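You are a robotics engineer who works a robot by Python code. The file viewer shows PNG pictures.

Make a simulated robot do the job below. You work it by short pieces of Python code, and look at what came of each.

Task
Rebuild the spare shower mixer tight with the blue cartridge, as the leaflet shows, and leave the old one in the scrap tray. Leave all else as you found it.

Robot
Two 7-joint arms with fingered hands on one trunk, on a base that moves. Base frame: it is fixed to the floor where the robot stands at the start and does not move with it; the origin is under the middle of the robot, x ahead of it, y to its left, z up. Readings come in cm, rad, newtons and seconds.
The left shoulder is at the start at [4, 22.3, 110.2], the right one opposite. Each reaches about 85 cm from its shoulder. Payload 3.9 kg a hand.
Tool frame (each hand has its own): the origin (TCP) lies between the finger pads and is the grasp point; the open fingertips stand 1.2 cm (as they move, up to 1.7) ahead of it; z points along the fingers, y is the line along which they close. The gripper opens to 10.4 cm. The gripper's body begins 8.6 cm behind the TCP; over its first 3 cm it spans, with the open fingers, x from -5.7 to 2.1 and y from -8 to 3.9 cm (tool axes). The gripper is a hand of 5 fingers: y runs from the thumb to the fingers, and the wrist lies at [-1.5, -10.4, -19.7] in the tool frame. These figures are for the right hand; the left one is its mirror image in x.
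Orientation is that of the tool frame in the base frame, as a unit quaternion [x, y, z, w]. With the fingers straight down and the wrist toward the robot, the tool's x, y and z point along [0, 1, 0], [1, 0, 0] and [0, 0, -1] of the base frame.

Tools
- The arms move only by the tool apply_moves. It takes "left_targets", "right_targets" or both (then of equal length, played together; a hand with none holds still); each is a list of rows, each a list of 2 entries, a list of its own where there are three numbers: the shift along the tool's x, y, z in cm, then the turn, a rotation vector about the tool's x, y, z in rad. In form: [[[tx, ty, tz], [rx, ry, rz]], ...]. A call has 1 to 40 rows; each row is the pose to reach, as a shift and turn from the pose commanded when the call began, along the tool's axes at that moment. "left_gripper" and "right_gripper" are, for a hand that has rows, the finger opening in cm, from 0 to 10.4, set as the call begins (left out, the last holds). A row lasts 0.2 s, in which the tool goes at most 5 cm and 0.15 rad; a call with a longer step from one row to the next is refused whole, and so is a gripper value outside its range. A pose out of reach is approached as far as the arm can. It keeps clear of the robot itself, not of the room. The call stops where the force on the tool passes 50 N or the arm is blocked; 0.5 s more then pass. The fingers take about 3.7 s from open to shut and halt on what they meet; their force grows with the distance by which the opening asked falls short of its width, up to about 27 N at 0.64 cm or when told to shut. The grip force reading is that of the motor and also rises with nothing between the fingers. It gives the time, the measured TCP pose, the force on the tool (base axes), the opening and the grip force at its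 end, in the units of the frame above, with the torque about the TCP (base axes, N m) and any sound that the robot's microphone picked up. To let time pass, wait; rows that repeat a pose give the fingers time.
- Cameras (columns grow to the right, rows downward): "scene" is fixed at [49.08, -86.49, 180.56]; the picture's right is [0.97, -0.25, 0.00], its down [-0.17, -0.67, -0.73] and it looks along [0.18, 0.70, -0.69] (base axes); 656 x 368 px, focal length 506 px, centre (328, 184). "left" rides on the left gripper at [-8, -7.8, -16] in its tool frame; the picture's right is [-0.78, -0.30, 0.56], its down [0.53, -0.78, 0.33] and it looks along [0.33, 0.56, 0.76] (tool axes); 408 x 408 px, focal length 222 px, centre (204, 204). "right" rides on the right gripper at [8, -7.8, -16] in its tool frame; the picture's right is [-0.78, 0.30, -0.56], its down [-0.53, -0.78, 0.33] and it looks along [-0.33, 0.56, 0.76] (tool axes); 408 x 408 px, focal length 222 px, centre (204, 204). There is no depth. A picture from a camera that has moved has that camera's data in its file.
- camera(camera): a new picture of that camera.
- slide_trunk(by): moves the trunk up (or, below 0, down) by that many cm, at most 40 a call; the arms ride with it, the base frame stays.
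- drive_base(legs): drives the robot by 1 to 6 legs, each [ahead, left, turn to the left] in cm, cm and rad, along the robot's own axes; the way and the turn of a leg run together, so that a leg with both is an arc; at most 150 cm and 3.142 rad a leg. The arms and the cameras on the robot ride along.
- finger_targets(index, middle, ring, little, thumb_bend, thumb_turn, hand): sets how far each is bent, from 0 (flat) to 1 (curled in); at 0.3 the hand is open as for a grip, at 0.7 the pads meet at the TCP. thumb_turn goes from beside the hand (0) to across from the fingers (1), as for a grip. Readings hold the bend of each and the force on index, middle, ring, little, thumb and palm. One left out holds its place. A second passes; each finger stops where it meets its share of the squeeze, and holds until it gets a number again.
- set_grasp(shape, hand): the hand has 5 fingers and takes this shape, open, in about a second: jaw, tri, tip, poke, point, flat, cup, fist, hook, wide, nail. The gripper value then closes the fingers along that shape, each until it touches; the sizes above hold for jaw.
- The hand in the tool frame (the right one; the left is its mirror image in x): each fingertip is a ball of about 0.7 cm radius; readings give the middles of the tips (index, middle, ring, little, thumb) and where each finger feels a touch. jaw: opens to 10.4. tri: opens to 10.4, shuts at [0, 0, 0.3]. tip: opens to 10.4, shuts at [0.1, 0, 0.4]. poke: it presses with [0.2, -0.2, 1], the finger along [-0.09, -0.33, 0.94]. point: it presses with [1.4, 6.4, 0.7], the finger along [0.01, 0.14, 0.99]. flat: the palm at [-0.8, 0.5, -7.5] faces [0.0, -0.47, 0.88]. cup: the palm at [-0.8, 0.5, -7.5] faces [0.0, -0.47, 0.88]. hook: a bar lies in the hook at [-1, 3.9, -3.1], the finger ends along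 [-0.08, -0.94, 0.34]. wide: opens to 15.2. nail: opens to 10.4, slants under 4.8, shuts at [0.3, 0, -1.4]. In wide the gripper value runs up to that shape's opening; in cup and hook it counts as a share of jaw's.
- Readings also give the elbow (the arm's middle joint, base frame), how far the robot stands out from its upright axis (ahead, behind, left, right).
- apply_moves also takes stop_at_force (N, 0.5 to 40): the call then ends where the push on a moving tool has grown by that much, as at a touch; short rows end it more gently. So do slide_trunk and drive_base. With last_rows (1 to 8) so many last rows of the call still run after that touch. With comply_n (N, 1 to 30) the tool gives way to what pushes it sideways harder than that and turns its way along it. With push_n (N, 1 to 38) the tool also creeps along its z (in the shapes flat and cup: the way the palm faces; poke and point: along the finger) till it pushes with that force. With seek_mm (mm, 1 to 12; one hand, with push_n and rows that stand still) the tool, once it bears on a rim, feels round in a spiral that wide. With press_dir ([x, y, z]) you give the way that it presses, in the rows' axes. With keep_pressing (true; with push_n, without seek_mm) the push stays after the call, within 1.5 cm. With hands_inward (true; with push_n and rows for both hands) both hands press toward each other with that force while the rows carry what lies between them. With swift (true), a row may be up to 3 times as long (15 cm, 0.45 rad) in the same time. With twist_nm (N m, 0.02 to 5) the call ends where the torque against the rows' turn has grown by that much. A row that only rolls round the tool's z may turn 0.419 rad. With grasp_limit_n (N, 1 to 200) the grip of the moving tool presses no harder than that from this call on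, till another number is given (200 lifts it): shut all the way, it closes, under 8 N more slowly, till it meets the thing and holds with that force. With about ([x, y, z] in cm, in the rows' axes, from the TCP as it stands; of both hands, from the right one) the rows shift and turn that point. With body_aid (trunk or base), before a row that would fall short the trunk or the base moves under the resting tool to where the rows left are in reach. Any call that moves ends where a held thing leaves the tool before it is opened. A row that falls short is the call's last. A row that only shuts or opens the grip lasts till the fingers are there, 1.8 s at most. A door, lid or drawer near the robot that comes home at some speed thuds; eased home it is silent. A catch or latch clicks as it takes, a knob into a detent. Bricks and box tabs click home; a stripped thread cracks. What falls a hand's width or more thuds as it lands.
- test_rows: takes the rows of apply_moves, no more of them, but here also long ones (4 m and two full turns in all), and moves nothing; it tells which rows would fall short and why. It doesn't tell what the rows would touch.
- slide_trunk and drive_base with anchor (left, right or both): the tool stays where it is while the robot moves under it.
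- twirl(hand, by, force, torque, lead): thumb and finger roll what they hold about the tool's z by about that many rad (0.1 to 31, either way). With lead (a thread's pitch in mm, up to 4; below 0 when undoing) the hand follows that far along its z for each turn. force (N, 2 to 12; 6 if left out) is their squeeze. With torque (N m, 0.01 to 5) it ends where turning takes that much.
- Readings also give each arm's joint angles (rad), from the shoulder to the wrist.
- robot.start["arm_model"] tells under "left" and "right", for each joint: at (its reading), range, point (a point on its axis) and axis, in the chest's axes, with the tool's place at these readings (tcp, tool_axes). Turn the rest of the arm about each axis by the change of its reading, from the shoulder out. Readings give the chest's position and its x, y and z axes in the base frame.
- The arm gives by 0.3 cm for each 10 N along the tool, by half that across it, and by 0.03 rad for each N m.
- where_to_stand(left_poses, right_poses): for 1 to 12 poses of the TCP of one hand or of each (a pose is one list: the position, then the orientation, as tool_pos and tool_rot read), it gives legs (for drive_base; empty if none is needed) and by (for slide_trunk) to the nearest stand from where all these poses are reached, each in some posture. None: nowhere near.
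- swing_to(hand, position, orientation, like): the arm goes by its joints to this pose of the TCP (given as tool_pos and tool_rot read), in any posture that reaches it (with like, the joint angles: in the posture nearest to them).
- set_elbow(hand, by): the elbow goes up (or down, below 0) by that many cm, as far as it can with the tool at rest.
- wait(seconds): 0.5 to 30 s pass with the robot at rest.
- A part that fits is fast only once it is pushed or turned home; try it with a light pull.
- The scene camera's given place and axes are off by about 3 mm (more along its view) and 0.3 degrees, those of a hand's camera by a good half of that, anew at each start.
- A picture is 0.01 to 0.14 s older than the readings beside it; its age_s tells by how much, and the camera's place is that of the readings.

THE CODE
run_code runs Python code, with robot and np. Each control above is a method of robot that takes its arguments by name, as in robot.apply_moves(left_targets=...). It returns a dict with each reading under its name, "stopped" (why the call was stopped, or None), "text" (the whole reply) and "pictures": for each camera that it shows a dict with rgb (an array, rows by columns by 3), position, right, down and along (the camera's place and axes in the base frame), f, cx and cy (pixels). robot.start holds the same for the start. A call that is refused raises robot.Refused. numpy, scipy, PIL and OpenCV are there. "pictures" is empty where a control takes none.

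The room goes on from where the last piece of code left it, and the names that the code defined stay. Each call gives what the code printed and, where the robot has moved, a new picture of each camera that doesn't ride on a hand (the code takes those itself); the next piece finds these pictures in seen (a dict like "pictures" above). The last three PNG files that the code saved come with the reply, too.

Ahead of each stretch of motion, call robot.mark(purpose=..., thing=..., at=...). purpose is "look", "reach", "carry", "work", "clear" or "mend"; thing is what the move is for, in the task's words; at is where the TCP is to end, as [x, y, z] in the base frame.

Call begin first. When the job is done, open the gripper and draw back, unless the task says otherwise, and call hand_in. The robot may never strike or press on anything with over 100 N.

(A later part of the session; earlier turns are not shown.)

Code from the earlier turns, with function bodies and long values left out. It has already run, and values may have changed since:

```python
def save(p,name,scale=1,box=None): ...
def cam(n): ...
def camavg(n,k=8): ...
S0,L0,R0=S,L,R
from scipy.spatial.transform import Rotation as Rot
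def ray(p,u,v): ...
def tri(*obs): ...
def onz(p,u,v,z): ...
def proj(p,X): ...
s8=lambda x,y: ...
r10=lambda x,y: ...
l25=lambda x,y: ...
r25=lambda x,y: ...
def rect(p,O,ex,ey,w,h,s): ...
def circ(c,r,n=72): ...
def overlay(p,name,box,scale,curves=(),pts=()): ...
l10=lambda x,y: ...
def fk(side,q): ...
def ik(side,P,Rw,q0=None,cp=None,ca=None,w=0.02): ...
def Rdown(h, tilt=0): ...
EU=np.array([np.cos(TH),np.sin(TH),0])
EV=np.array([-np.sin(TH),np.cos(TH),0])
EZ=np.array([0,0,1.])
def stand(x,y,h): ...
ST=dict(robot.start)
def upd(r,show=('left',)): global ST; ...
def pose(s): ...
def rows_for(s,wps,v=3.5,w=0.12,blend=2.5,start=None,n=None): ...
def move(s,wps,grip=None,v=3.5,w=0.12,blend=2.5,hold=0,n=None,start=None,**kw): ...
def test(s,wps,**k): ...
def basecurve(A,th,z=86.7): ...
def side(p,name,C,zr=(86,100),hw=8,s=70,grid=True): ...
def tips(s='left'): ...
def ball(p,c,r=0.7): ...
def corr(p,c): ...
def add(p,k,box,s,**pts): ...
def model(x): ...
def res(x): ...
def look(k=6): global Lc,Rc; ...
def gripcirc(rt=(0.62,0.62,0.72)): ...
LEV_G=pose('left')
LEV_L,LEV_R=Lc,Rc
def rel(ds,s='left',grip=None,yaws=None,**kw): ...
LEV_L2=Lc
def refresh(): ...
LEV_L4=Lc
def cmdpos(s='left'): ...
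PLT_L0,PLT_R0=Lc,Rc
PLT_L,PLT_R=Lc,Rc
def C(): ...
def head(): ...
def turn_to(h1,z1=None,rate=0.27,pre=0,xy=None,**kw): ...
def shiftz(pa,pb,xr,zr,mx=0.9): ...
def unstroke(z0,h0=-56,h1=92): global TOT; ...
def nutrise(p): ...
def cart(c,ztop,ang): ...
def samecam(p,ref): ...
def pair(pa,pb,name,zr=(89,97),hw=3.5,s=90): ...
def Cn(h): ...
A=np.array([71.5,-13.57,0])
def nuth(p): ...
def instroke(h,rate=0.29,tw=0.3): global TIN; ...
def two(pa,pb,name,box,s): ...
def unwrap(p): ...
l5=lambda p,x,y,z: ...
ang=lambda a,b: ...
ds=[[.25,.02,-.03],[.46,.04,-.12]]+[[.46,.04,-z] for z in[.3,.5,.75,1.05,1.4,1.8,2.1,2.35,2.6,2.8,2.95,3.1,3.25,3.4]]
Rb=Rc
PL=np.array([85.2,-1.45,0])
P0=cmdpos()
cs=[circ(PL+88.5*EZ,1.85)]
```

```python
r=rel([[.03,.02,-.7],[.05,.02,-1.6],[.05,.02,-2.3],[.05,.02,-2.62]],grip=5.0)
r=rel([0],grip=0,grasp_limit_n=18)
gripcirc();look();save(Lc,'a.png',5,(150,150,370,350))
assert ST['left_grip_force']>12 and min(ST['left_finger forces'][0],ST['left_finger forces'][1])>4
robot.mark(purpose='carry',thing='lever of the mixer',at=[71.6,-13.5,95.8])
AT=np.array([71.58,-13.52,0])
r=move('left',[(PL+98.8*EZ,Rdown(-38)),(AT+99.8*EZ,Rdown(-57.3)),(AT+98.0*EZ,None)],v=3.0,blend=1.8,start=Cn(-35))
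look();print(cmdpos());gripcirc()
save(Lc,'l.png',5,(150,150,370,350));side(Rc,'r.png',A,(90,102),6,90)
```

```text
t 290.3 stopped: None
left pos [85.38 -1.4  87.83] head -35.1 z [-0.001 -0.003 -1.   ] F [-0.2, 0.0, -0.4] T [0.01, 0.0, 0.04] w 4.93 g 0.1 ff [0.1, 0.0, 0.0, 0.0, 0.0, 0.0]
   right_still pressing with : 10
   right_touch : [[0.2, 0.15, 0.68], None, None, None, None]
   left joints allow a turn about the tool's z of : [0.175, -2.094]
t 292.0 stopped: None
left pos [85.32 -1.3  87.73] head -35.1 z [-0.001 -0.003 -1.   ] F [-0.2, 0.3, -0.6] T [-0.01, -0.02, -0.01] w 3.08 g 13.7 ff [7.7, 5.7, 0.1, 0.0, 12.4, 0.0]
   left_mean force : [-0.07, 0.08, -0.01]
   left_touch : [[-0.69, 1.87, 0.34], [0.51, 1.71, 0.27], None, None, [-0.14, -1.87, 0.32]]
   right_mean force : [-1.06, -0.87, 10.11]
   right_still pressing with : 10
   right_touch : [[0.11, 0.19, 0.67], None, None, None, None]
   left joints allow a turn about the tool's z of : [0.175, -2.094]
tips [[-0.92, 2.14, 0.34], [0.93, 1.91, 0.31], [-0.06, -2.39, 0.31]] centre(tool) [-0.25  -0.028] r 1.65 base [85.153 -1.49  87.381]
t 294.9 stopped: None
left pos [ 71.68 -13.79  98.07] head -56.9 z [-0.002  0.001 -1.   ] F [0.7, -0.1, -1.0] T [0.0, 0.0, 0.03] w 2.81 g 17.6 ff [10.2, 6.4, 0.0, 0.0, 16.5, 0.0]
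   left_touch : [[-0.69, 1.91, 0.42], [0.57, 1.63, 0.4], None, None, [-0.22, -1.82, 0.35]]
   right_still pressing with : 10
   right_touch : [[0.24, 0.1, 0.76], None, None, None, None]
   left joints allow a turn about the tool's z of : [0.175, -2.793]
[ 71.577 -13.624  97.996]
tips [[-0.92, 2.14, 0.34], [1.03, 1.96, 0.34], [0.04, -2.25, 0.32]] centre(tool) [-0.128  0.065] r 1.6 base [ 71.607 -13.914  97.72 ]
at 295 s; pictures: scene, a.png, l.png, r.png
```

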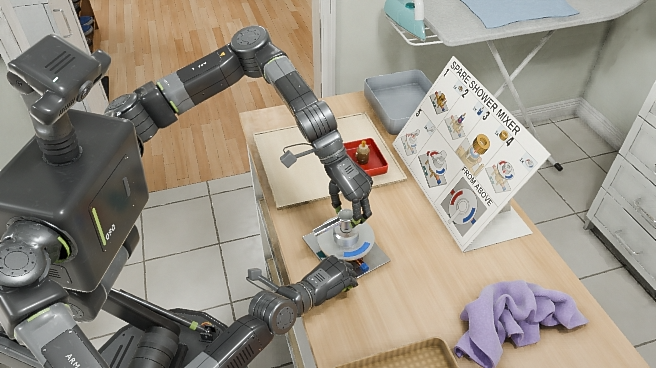

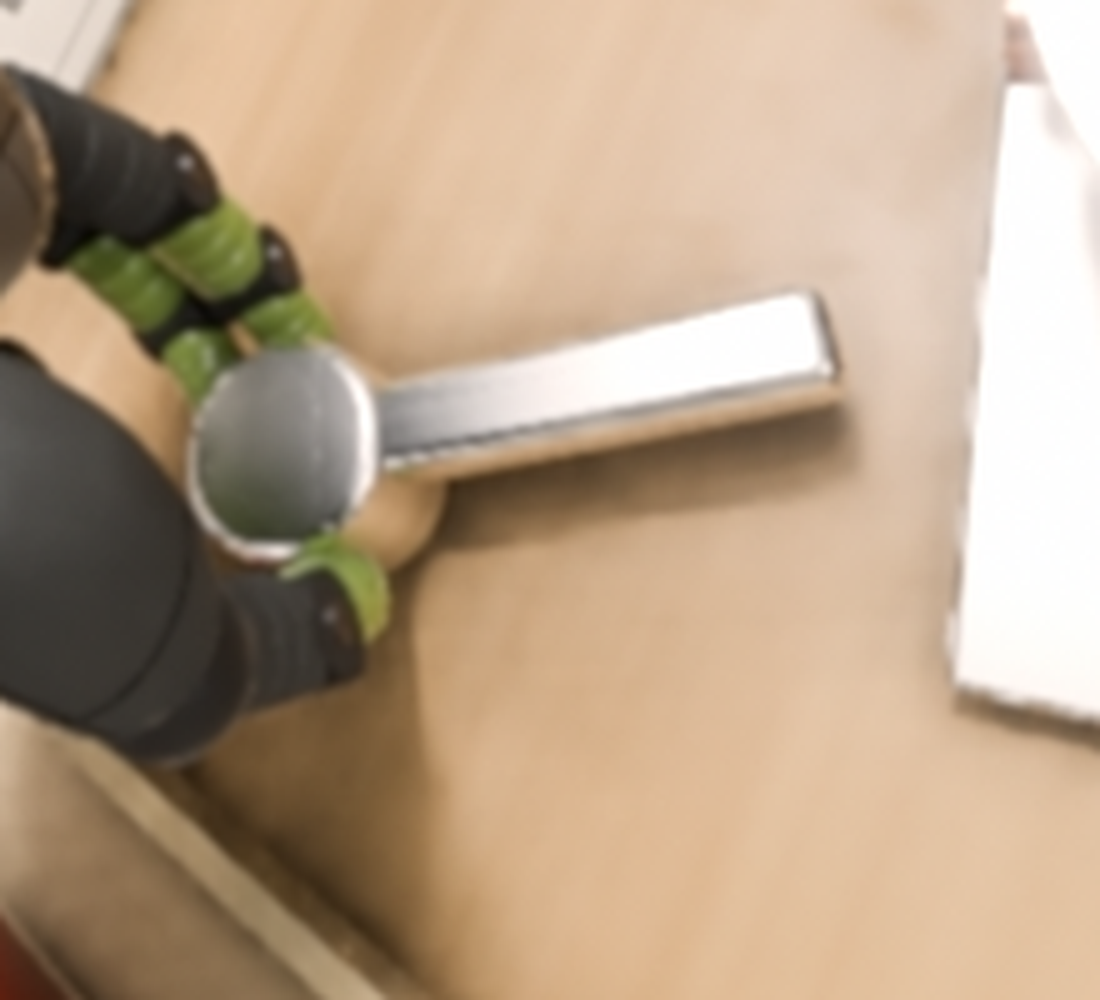

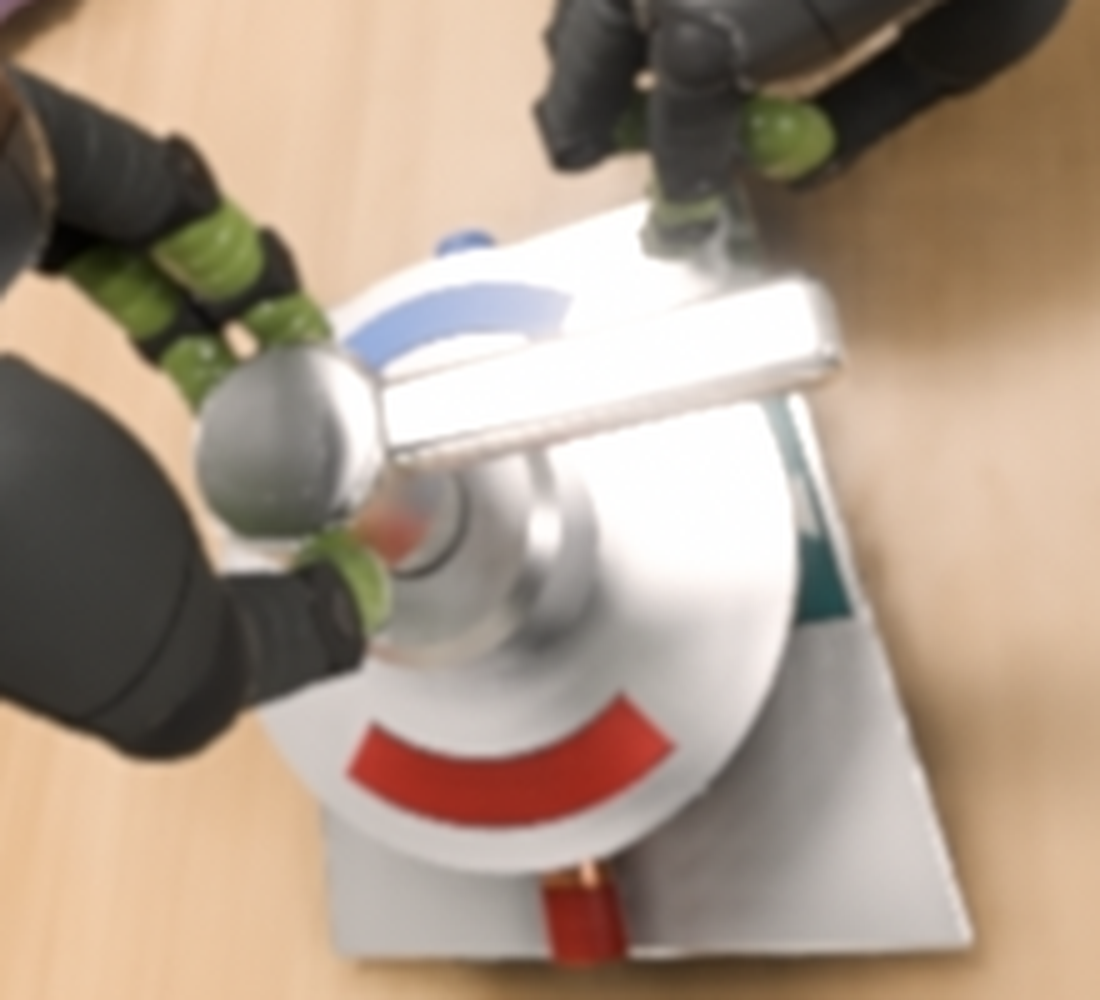

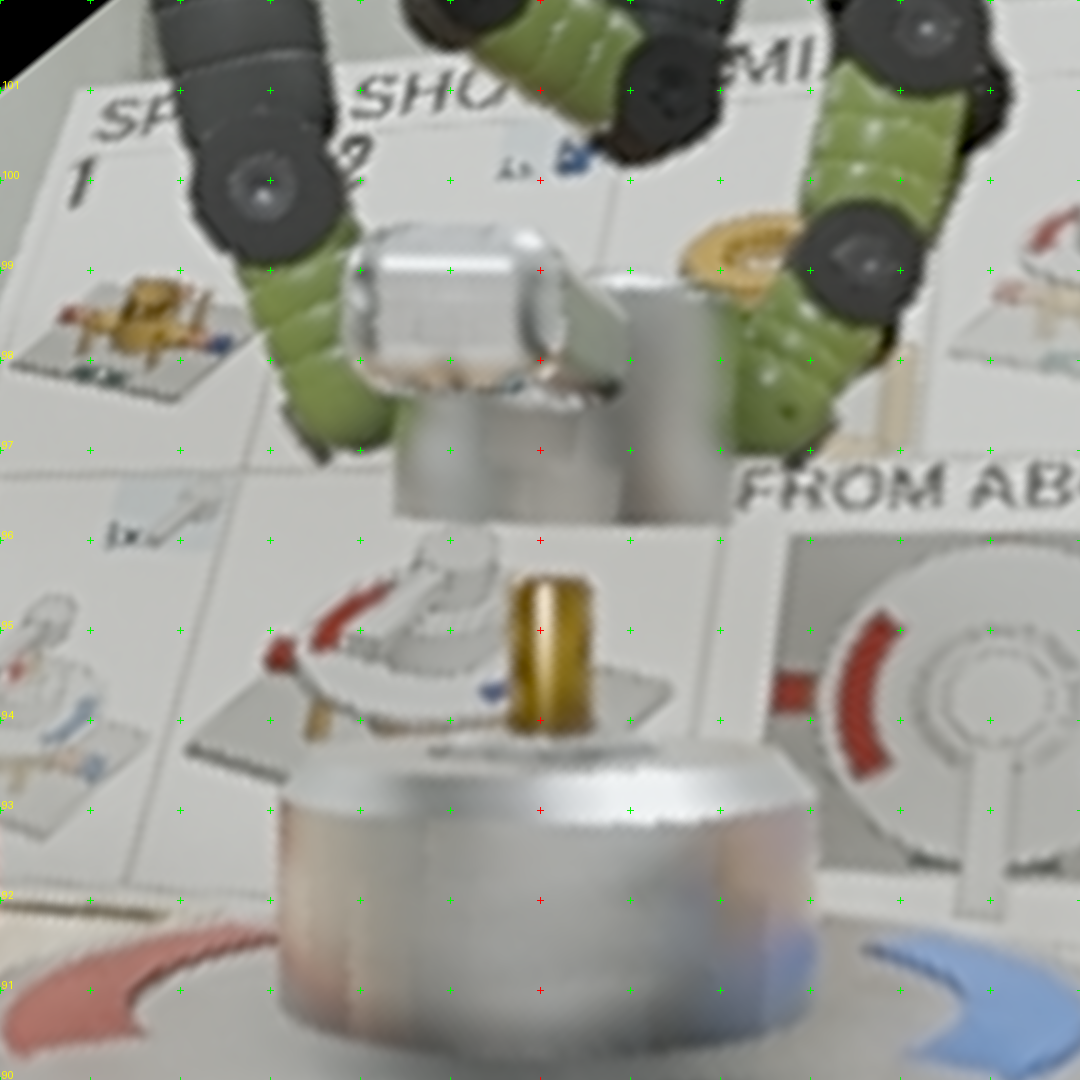

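```python
zt=pose('left')[0][2];z0=LEV_G[0][2]
def meas(p,z,hub,tip,pts):
    h=l5(p,*hub,z+0.65);t=l5(p,*tip,z+0.5)
    m=np.mean([l5(p,*q,91.05) for q in pts],0)
    return h-m,ang(h,t),ang(l5(p,*pts[0],91.05),l5(p,*pts[3],91.05))
n=meas(Lc,zt,(290,449),(822,328),[(346,773),(373,720),(622,689),(677,745)])
o=meas(LEV_L,z0,(281,459),(803,315),[(295,768),(324,711),(586,674),(645,732)])
print(n,o,'move by',o[0]-n[0])
two(LEV_L,Lc,'a.png',(180,210,250,280),9)
two(LEV_L2,Lc,'b.png',(180,210,250,280),9)
```

```text
(array([ 0.901, -4.196,  7.67 ]), np.float64(15.759048160925692), np.float64(16.67654491931639)) (array([ 1.007, -3.832,  5.5  ]), np.float64(18.022687356061045), np.float64(17.051736735534185)) move by [ 0.106  0.363 -2.17 ]
at 295 s; pictures: a.png, b.png
```

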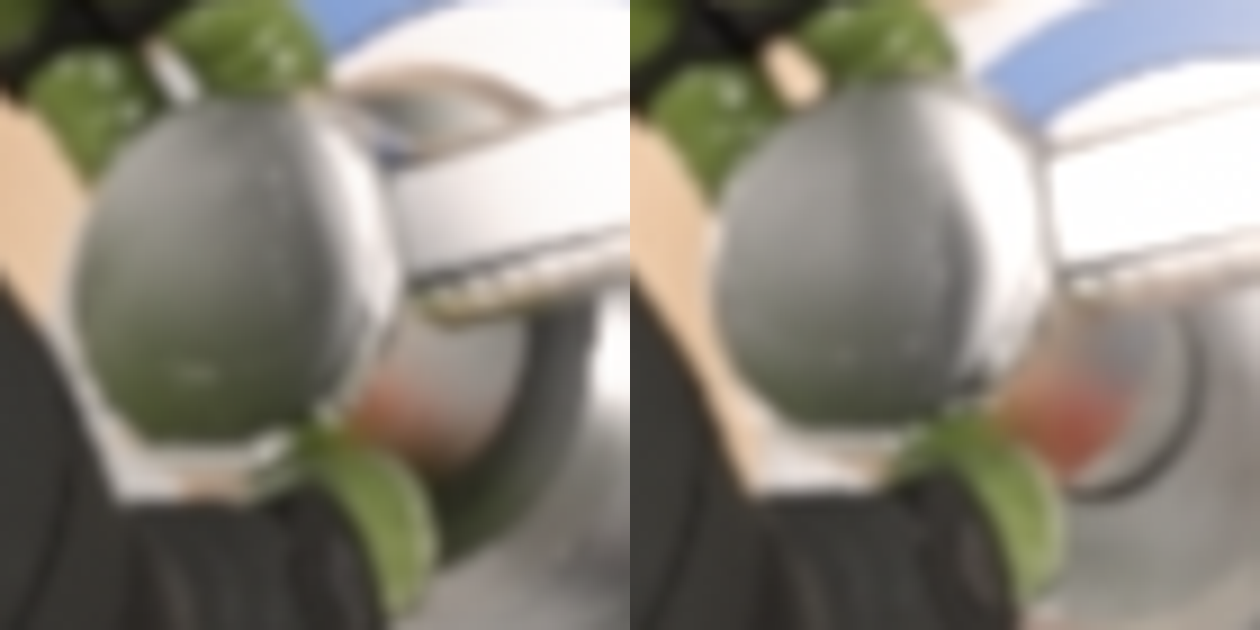

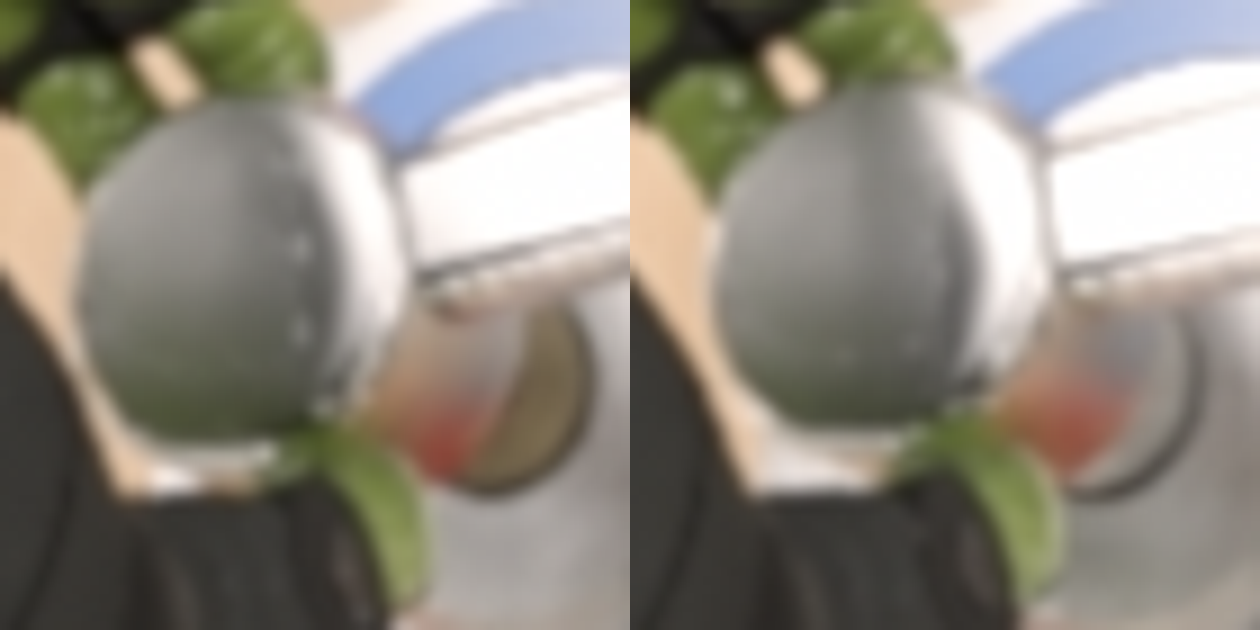

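```python
P,Rm=pose('left')
rv=(Rot.from_rotvec(EZ*np.radians(1.8))*Rot.from_rotvec(EV*np.radians(2.8))).as_rotvec()
dxy=np.array([.02,.11,0])+1.8*np.radians(2.8)*EU
rows=[[(Rm.T@(dxy*k-EZ*z)).tolist(),(Rm.T@rv*k).tolist()] for k,z in[(.6,.03),(1,.12)]+[(1,z) for z in[.28,.45,.62,.8,1.0,1.25,1.5,1.72,1.9,2.05,2.2,2.35,2.5,2.62]]]
print(robot.test_rows(left_targets=rows)['text'])
robot.mark(purpose='work',thing='lever of the mixer (press it onto the stem)',at=[71.7,-13.55,95.8])
r=upd(robot.apply_moves(left_targets=rows,stop_at_force=7,comply_n=2))
look();print(cmdpos());gripcirc()
save(Lc,'l.png',5,(150,150,370,350));pair(LEV_R,Rc,'r.png',zr=(90,100),hw=4.5,s=72)
```

```text
every row is in reach
left fingertips at the last pose, as now bent (base frame): [[72.2, -15.8, 95.0], [73.6, -14.5, 95.0], [73.7, -11.5, 101.8], [74.7, -10.8, 102.2], [70.4, -11.6, 95.1]]
t 298.5 stopped: None
left pos [ 71.81 -13.54  95.65] head -55.3 z [-0.045 -0.016 -0.999] F [0.2, 1.8, 3.6] T [-0.04, -0.07, -0.02] w 2.83 g 18.0 ff [10.4, 6.9, 0.0, 0.0, 18.1, 0.0]
   left_touch : [[-0.67, 1.77, 0.4], [0.54, 1.65, 0.36], None, None, [0.03, -1.91, 0.23]]
   right_still pressing with : 10
   right_touch : [[0.24, 0.14, 0.71], None, None, None, None]
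   left joints allow a turn about the tool's z of : [0.175, -2.793]
   heard : snap
[ 71.888 -13.537  95.359]
tips [[-0.85, 2.08, 0.38], [1.03, 1.89, 0.23], [0.05, -2.42, 0.3]] centre(tool) [-0.117 -0.062] r 1.64 base [ 71.663 -13.561  95.307]
at 298 s; pictures: scene, l.png, r.png
```

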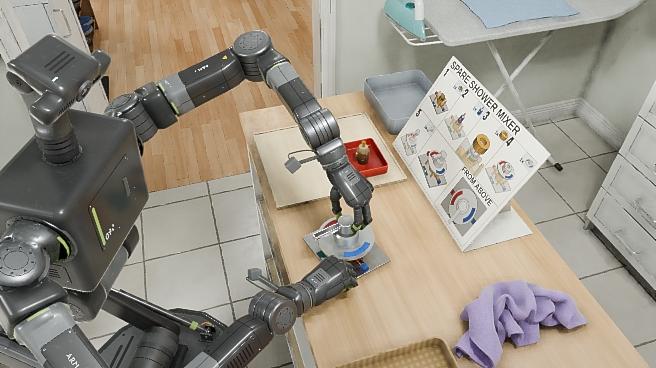

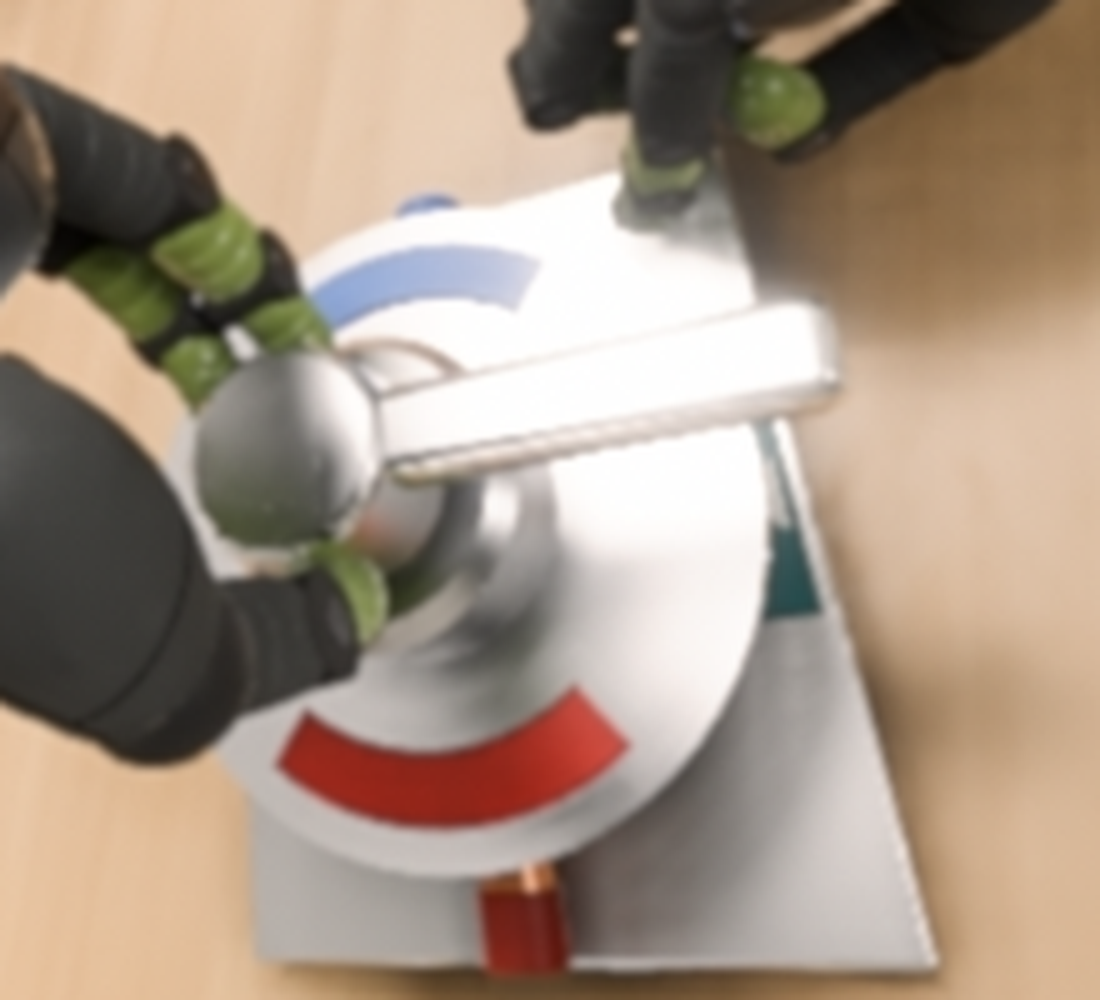

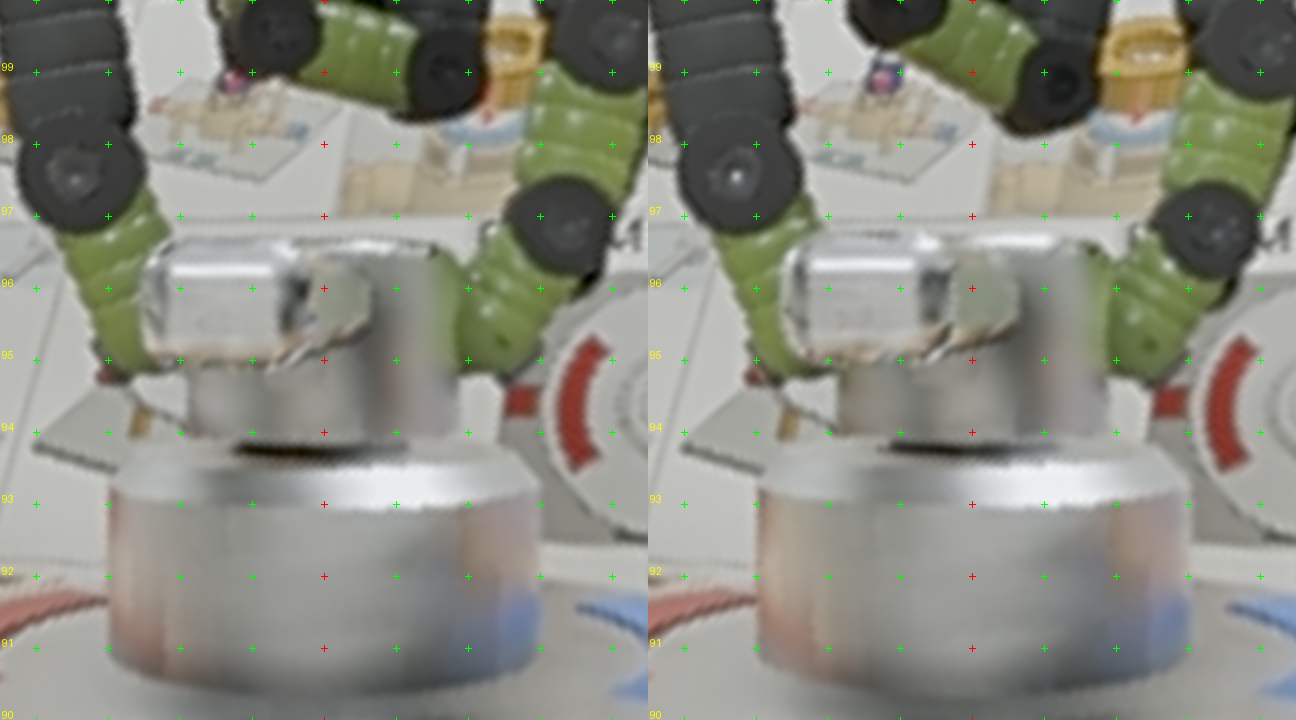

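```python
lv=lambda p:(shiftz(LEV_R,p,(-.8,.4),(93.72,94.2),.4),shiftz(LEV_R,p,(-.5,2),(92.7,93.4),.3))
print('lever, plate vs original',lv(Rc))
r=rel([-.1,-.2,-.28]);look();print('pressed',lv(Rc))
Fz=ST['left_wrist_force'][2]
robot.mark(purpose='work',thing='lever of the mixer (light pull to check)',at=[71.8,-13.55,95.8])
r=rel([.15,.3,.42,.52,.6,.66,.71,.76,.81,.86],stop_at_force=float(np.clip(Fz+3.2,4,14)))
look();print('pulled',lv(Rc))
pair(LEV_R,Rc,'r.png',zr=(90,100),hw=4.5,s=72)
```

```text
lever, plate vs original (0.02, 0.025)
t 299.2 stopped: None
left pos [ 71.85 -13.58  95.62] head -55.3 z [-0.047 -0.019 -0.999] F [1.2, 2.6, 7.1] T [0.0, 0.02, -0.05] w 2.8 g 17.4 ff [9.7, 6.6, 0.0, 0.0, 17.8, 0.0]
   left_touch : [[-0.73, 1.61, 0.39], [0.59, 1.46, 0.31], None, None, [-0.11, -1.94, 0.29]]
   right_still pressing with : 10
   right_touch : [[0.2, 0.07, 0.73], None, None, None, None]
   left joints allow a turn about the tool's z of : [0.175, -2.793]
pressed (0.025, 0.035)
t 301.7 stopped: None
left pos [ 72.01 -13.52  95.77] head -55.3 z [-0.048 -0.013 -0.999] F [1.7, 1.9, -6.5] T [-0.08, -0.08, -0.02] w 2.84 g 17.9 ff [11.2, 8.6, 0.0, 0.1, 17.4, 0.0]
   left_touch : [[-0.75, 1.68, 0.37], [0.47, 1.59, 0.36], None, None, [-0.1, -1.98, 0.23]]
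   right_still pressing with : 10
   right_touch : [[0.18, 0.1, 0.73], None, None, None, None]
   left joints allow a turn about the tool's z of : [0.175, -2.793]
pulled (-0.03, -0.015)
at 302 s; pictures: scene, r.png
```

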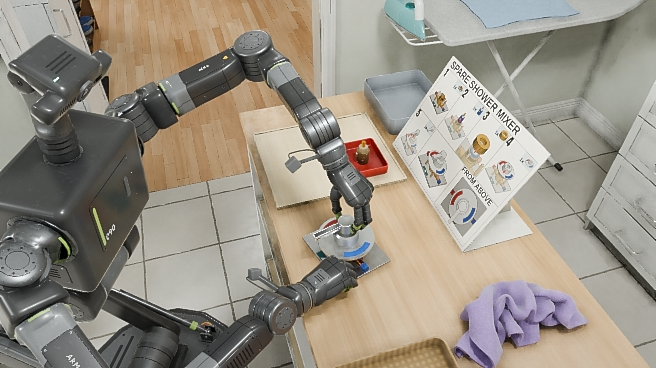

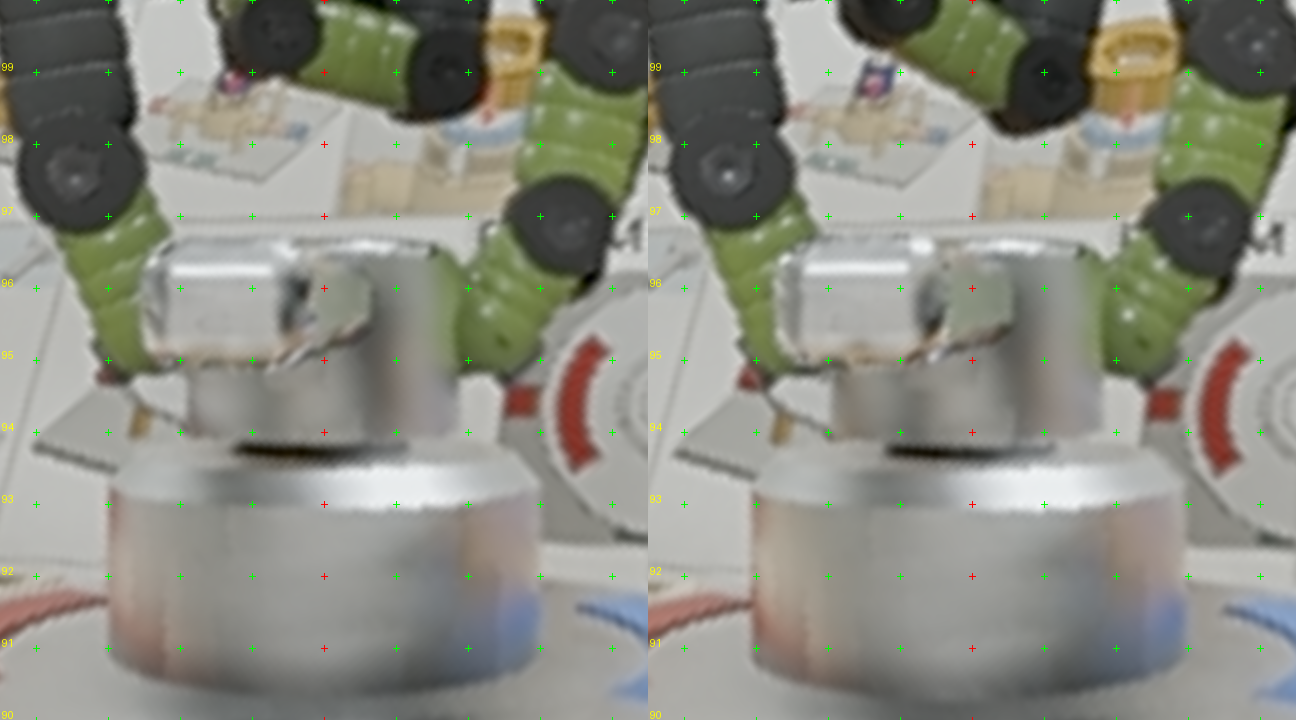

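```python
robot.mark(purpose='clear',thing='spare shower mixer',at=[64,0,112])
r=rel([[-.05,-.02,-.2],[-.1,-.04,-.27],[-.1,-.04,-.27],[-.1,-.04,-.25]],grip=6.0)
P0=cmdpos();Pr,Rr=pose('right')
n=10
lr=rows_for('left',[(np.r_[P0[:2],103],Rdown(-53)),([63,2,113],Rdown(-25))],start=C(),n=n)
rr=rows_for('right',[(Pr+[-.8,-1.0,3.5],Rr),([52,-37,104],Rdown(5,15))],n=n,blend=1.5)
t=robot.test_rows(left_targets=lr,right_targets=rr)['text'];print(t)
assert t.startswith('every row')
r=upd(robot.apply_moves(left_targets=lr,right_targets=rr,left_gripper=10.4),('left','right'))
r=upd(robot.set_grasp(shape='jaw',hand='right'),('right',))
look();Sf=camavg('scene')
save(Lc,'l.png',2.5);save(Rc,'r.png',2.5);two(S0,Sf,'s.png',(250,105,420,300),4)
```

```text
t 303.6 stopped: None
left pos [ 71.69 -13.51  95.69] head -55.3 z [-0.048 -0.013 -0.999] F [0.5, -0.2, 0.0] T [0.04, 0.0, -0.01] w 6.02 g 0.1 ff [0.0, 0.0, 0.0, 0.0, 0.0, 0.0]
   right_still pressing with : 10
   right_touch : [[0.2, 0.04, 0.72], None, None, None, None]
   left joints allow a turn about the tool's z of : [0.175, -2.793]
every row is in reach
left fingertips at the last pose, as now bent (base frame): [[65.9, -0.4, 112.6], [66.7, 1.2, 112.6], [63.4, 4.6, 118.5], [63.8, 5.6, 119.0], [59.5, 3.6, 112.6]]
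right fingertips at the last pose, as now bent (base frame): [[52.6, -36.7, 103.1], [50.6, -37.9, 107.8], [50.2, -39.6, 108.5], [50.0, -40.8, 109.2], [50.7, -36.4, 107.2]]
t 306.1 stopped: None
left pos [ 63.11   1.83 112.9 ] head -25.1 z [ 0.007 -0.    -1.   ] F [-0.1, 0.5, 0.0] T [-0.01, 0.02, -0.03] w 9.7 g 0.1 ff [0.0, 0.0, 0.0, 0.0, 0.1, 0.0]
right pos [ 52.21 -36.99 103.54] head 5.0 z [ 0.249  0.013 -0.968] F [0.4, -0.2, 0.5] T [0.0, 0.0, 0.0] w 0.0 g 0.1 ff [0.0, 0.0, 0.0, 0.1, 0.0, 0.0]
   left joints allow a turn about the tool's z of : [0.698, -2.443]
   right joints allow a turn about the tool's z of : [5.934, -0.175]
t 307.0 stopped: None
right pos [ 52.25 -36.96 103.5 ] head 5.1 z [ 0.248  0.015 -0.969] F [0.1, 1.1, 0.0] T [0.02, 0.0, 0.02] w 9.38 g 0.1 ff [0.1, 0.0, 0.1, 0.0, 0.0, 0.0]
at 308 s; pictures: scene, l.png, r.png, s.png
```

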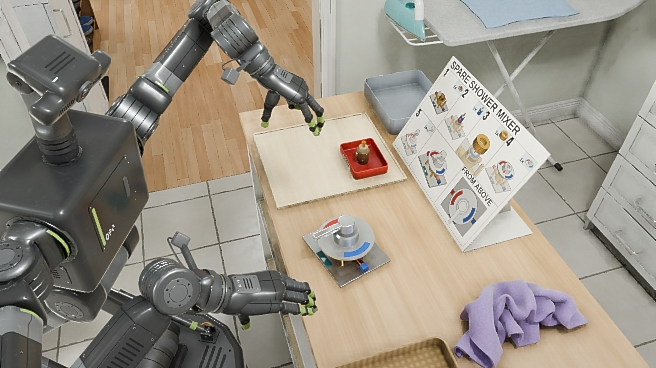

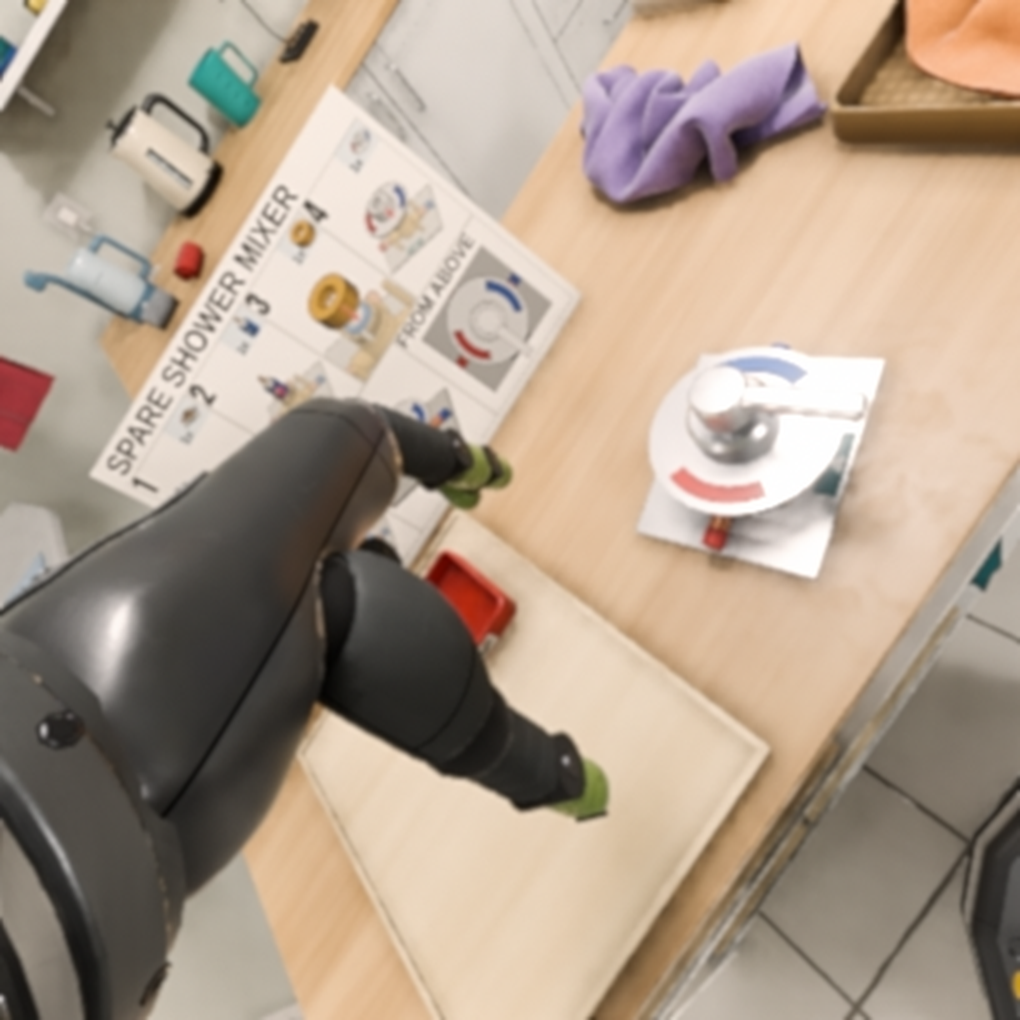

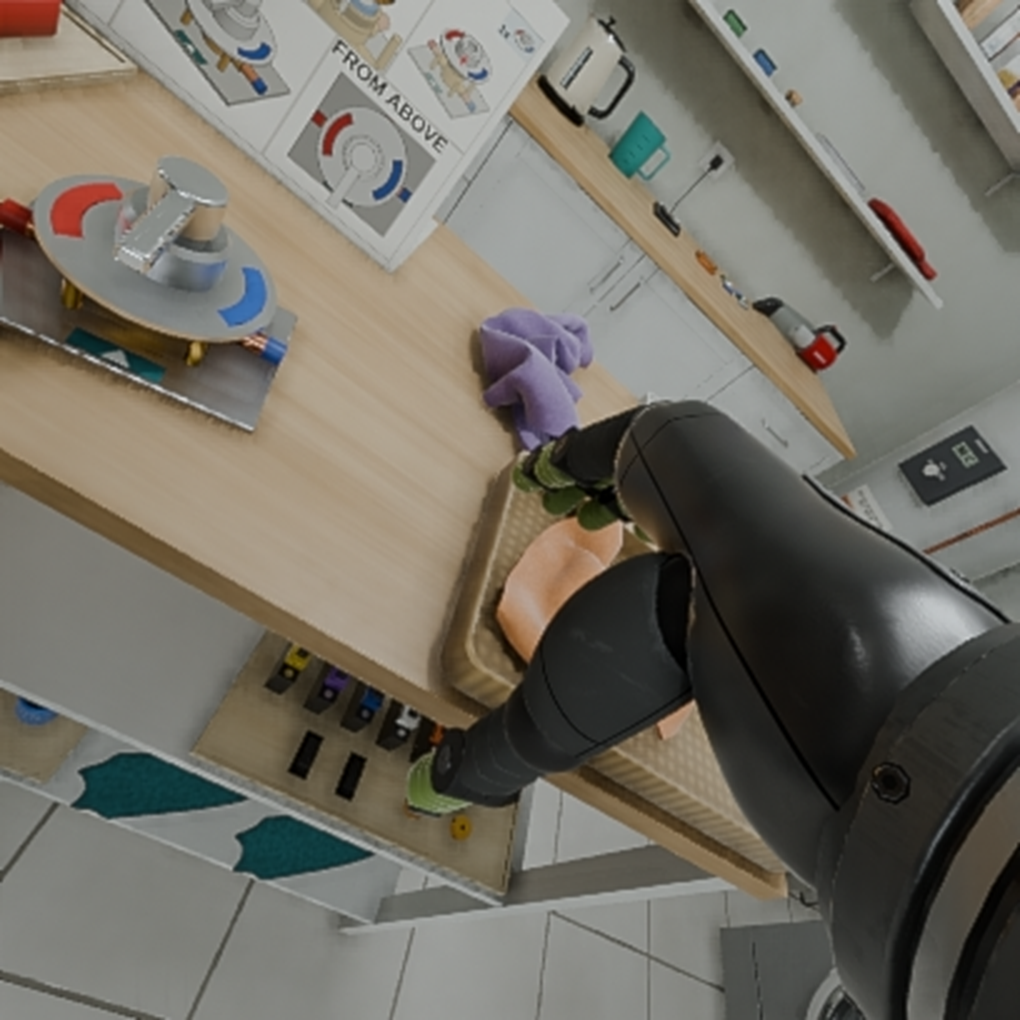

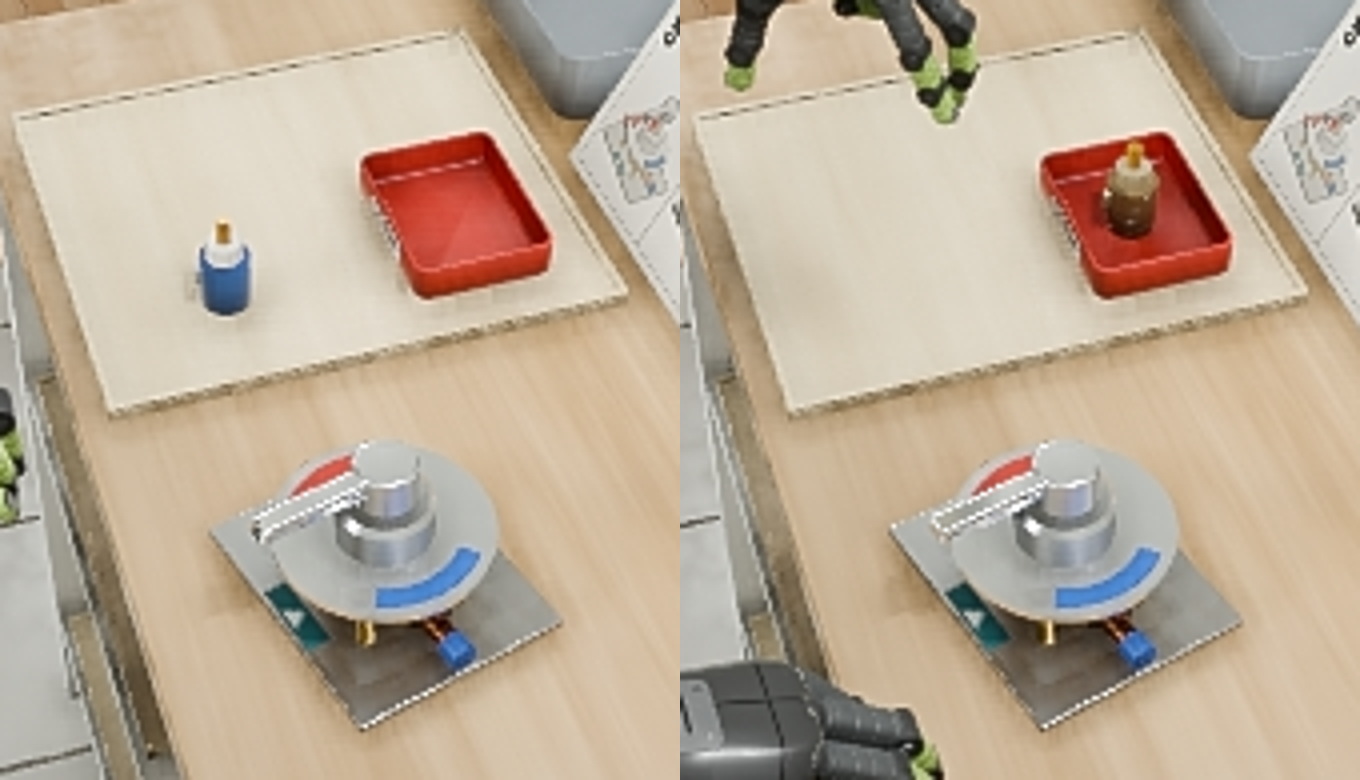

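Request:
hand_in()

```text
Handed in.
```

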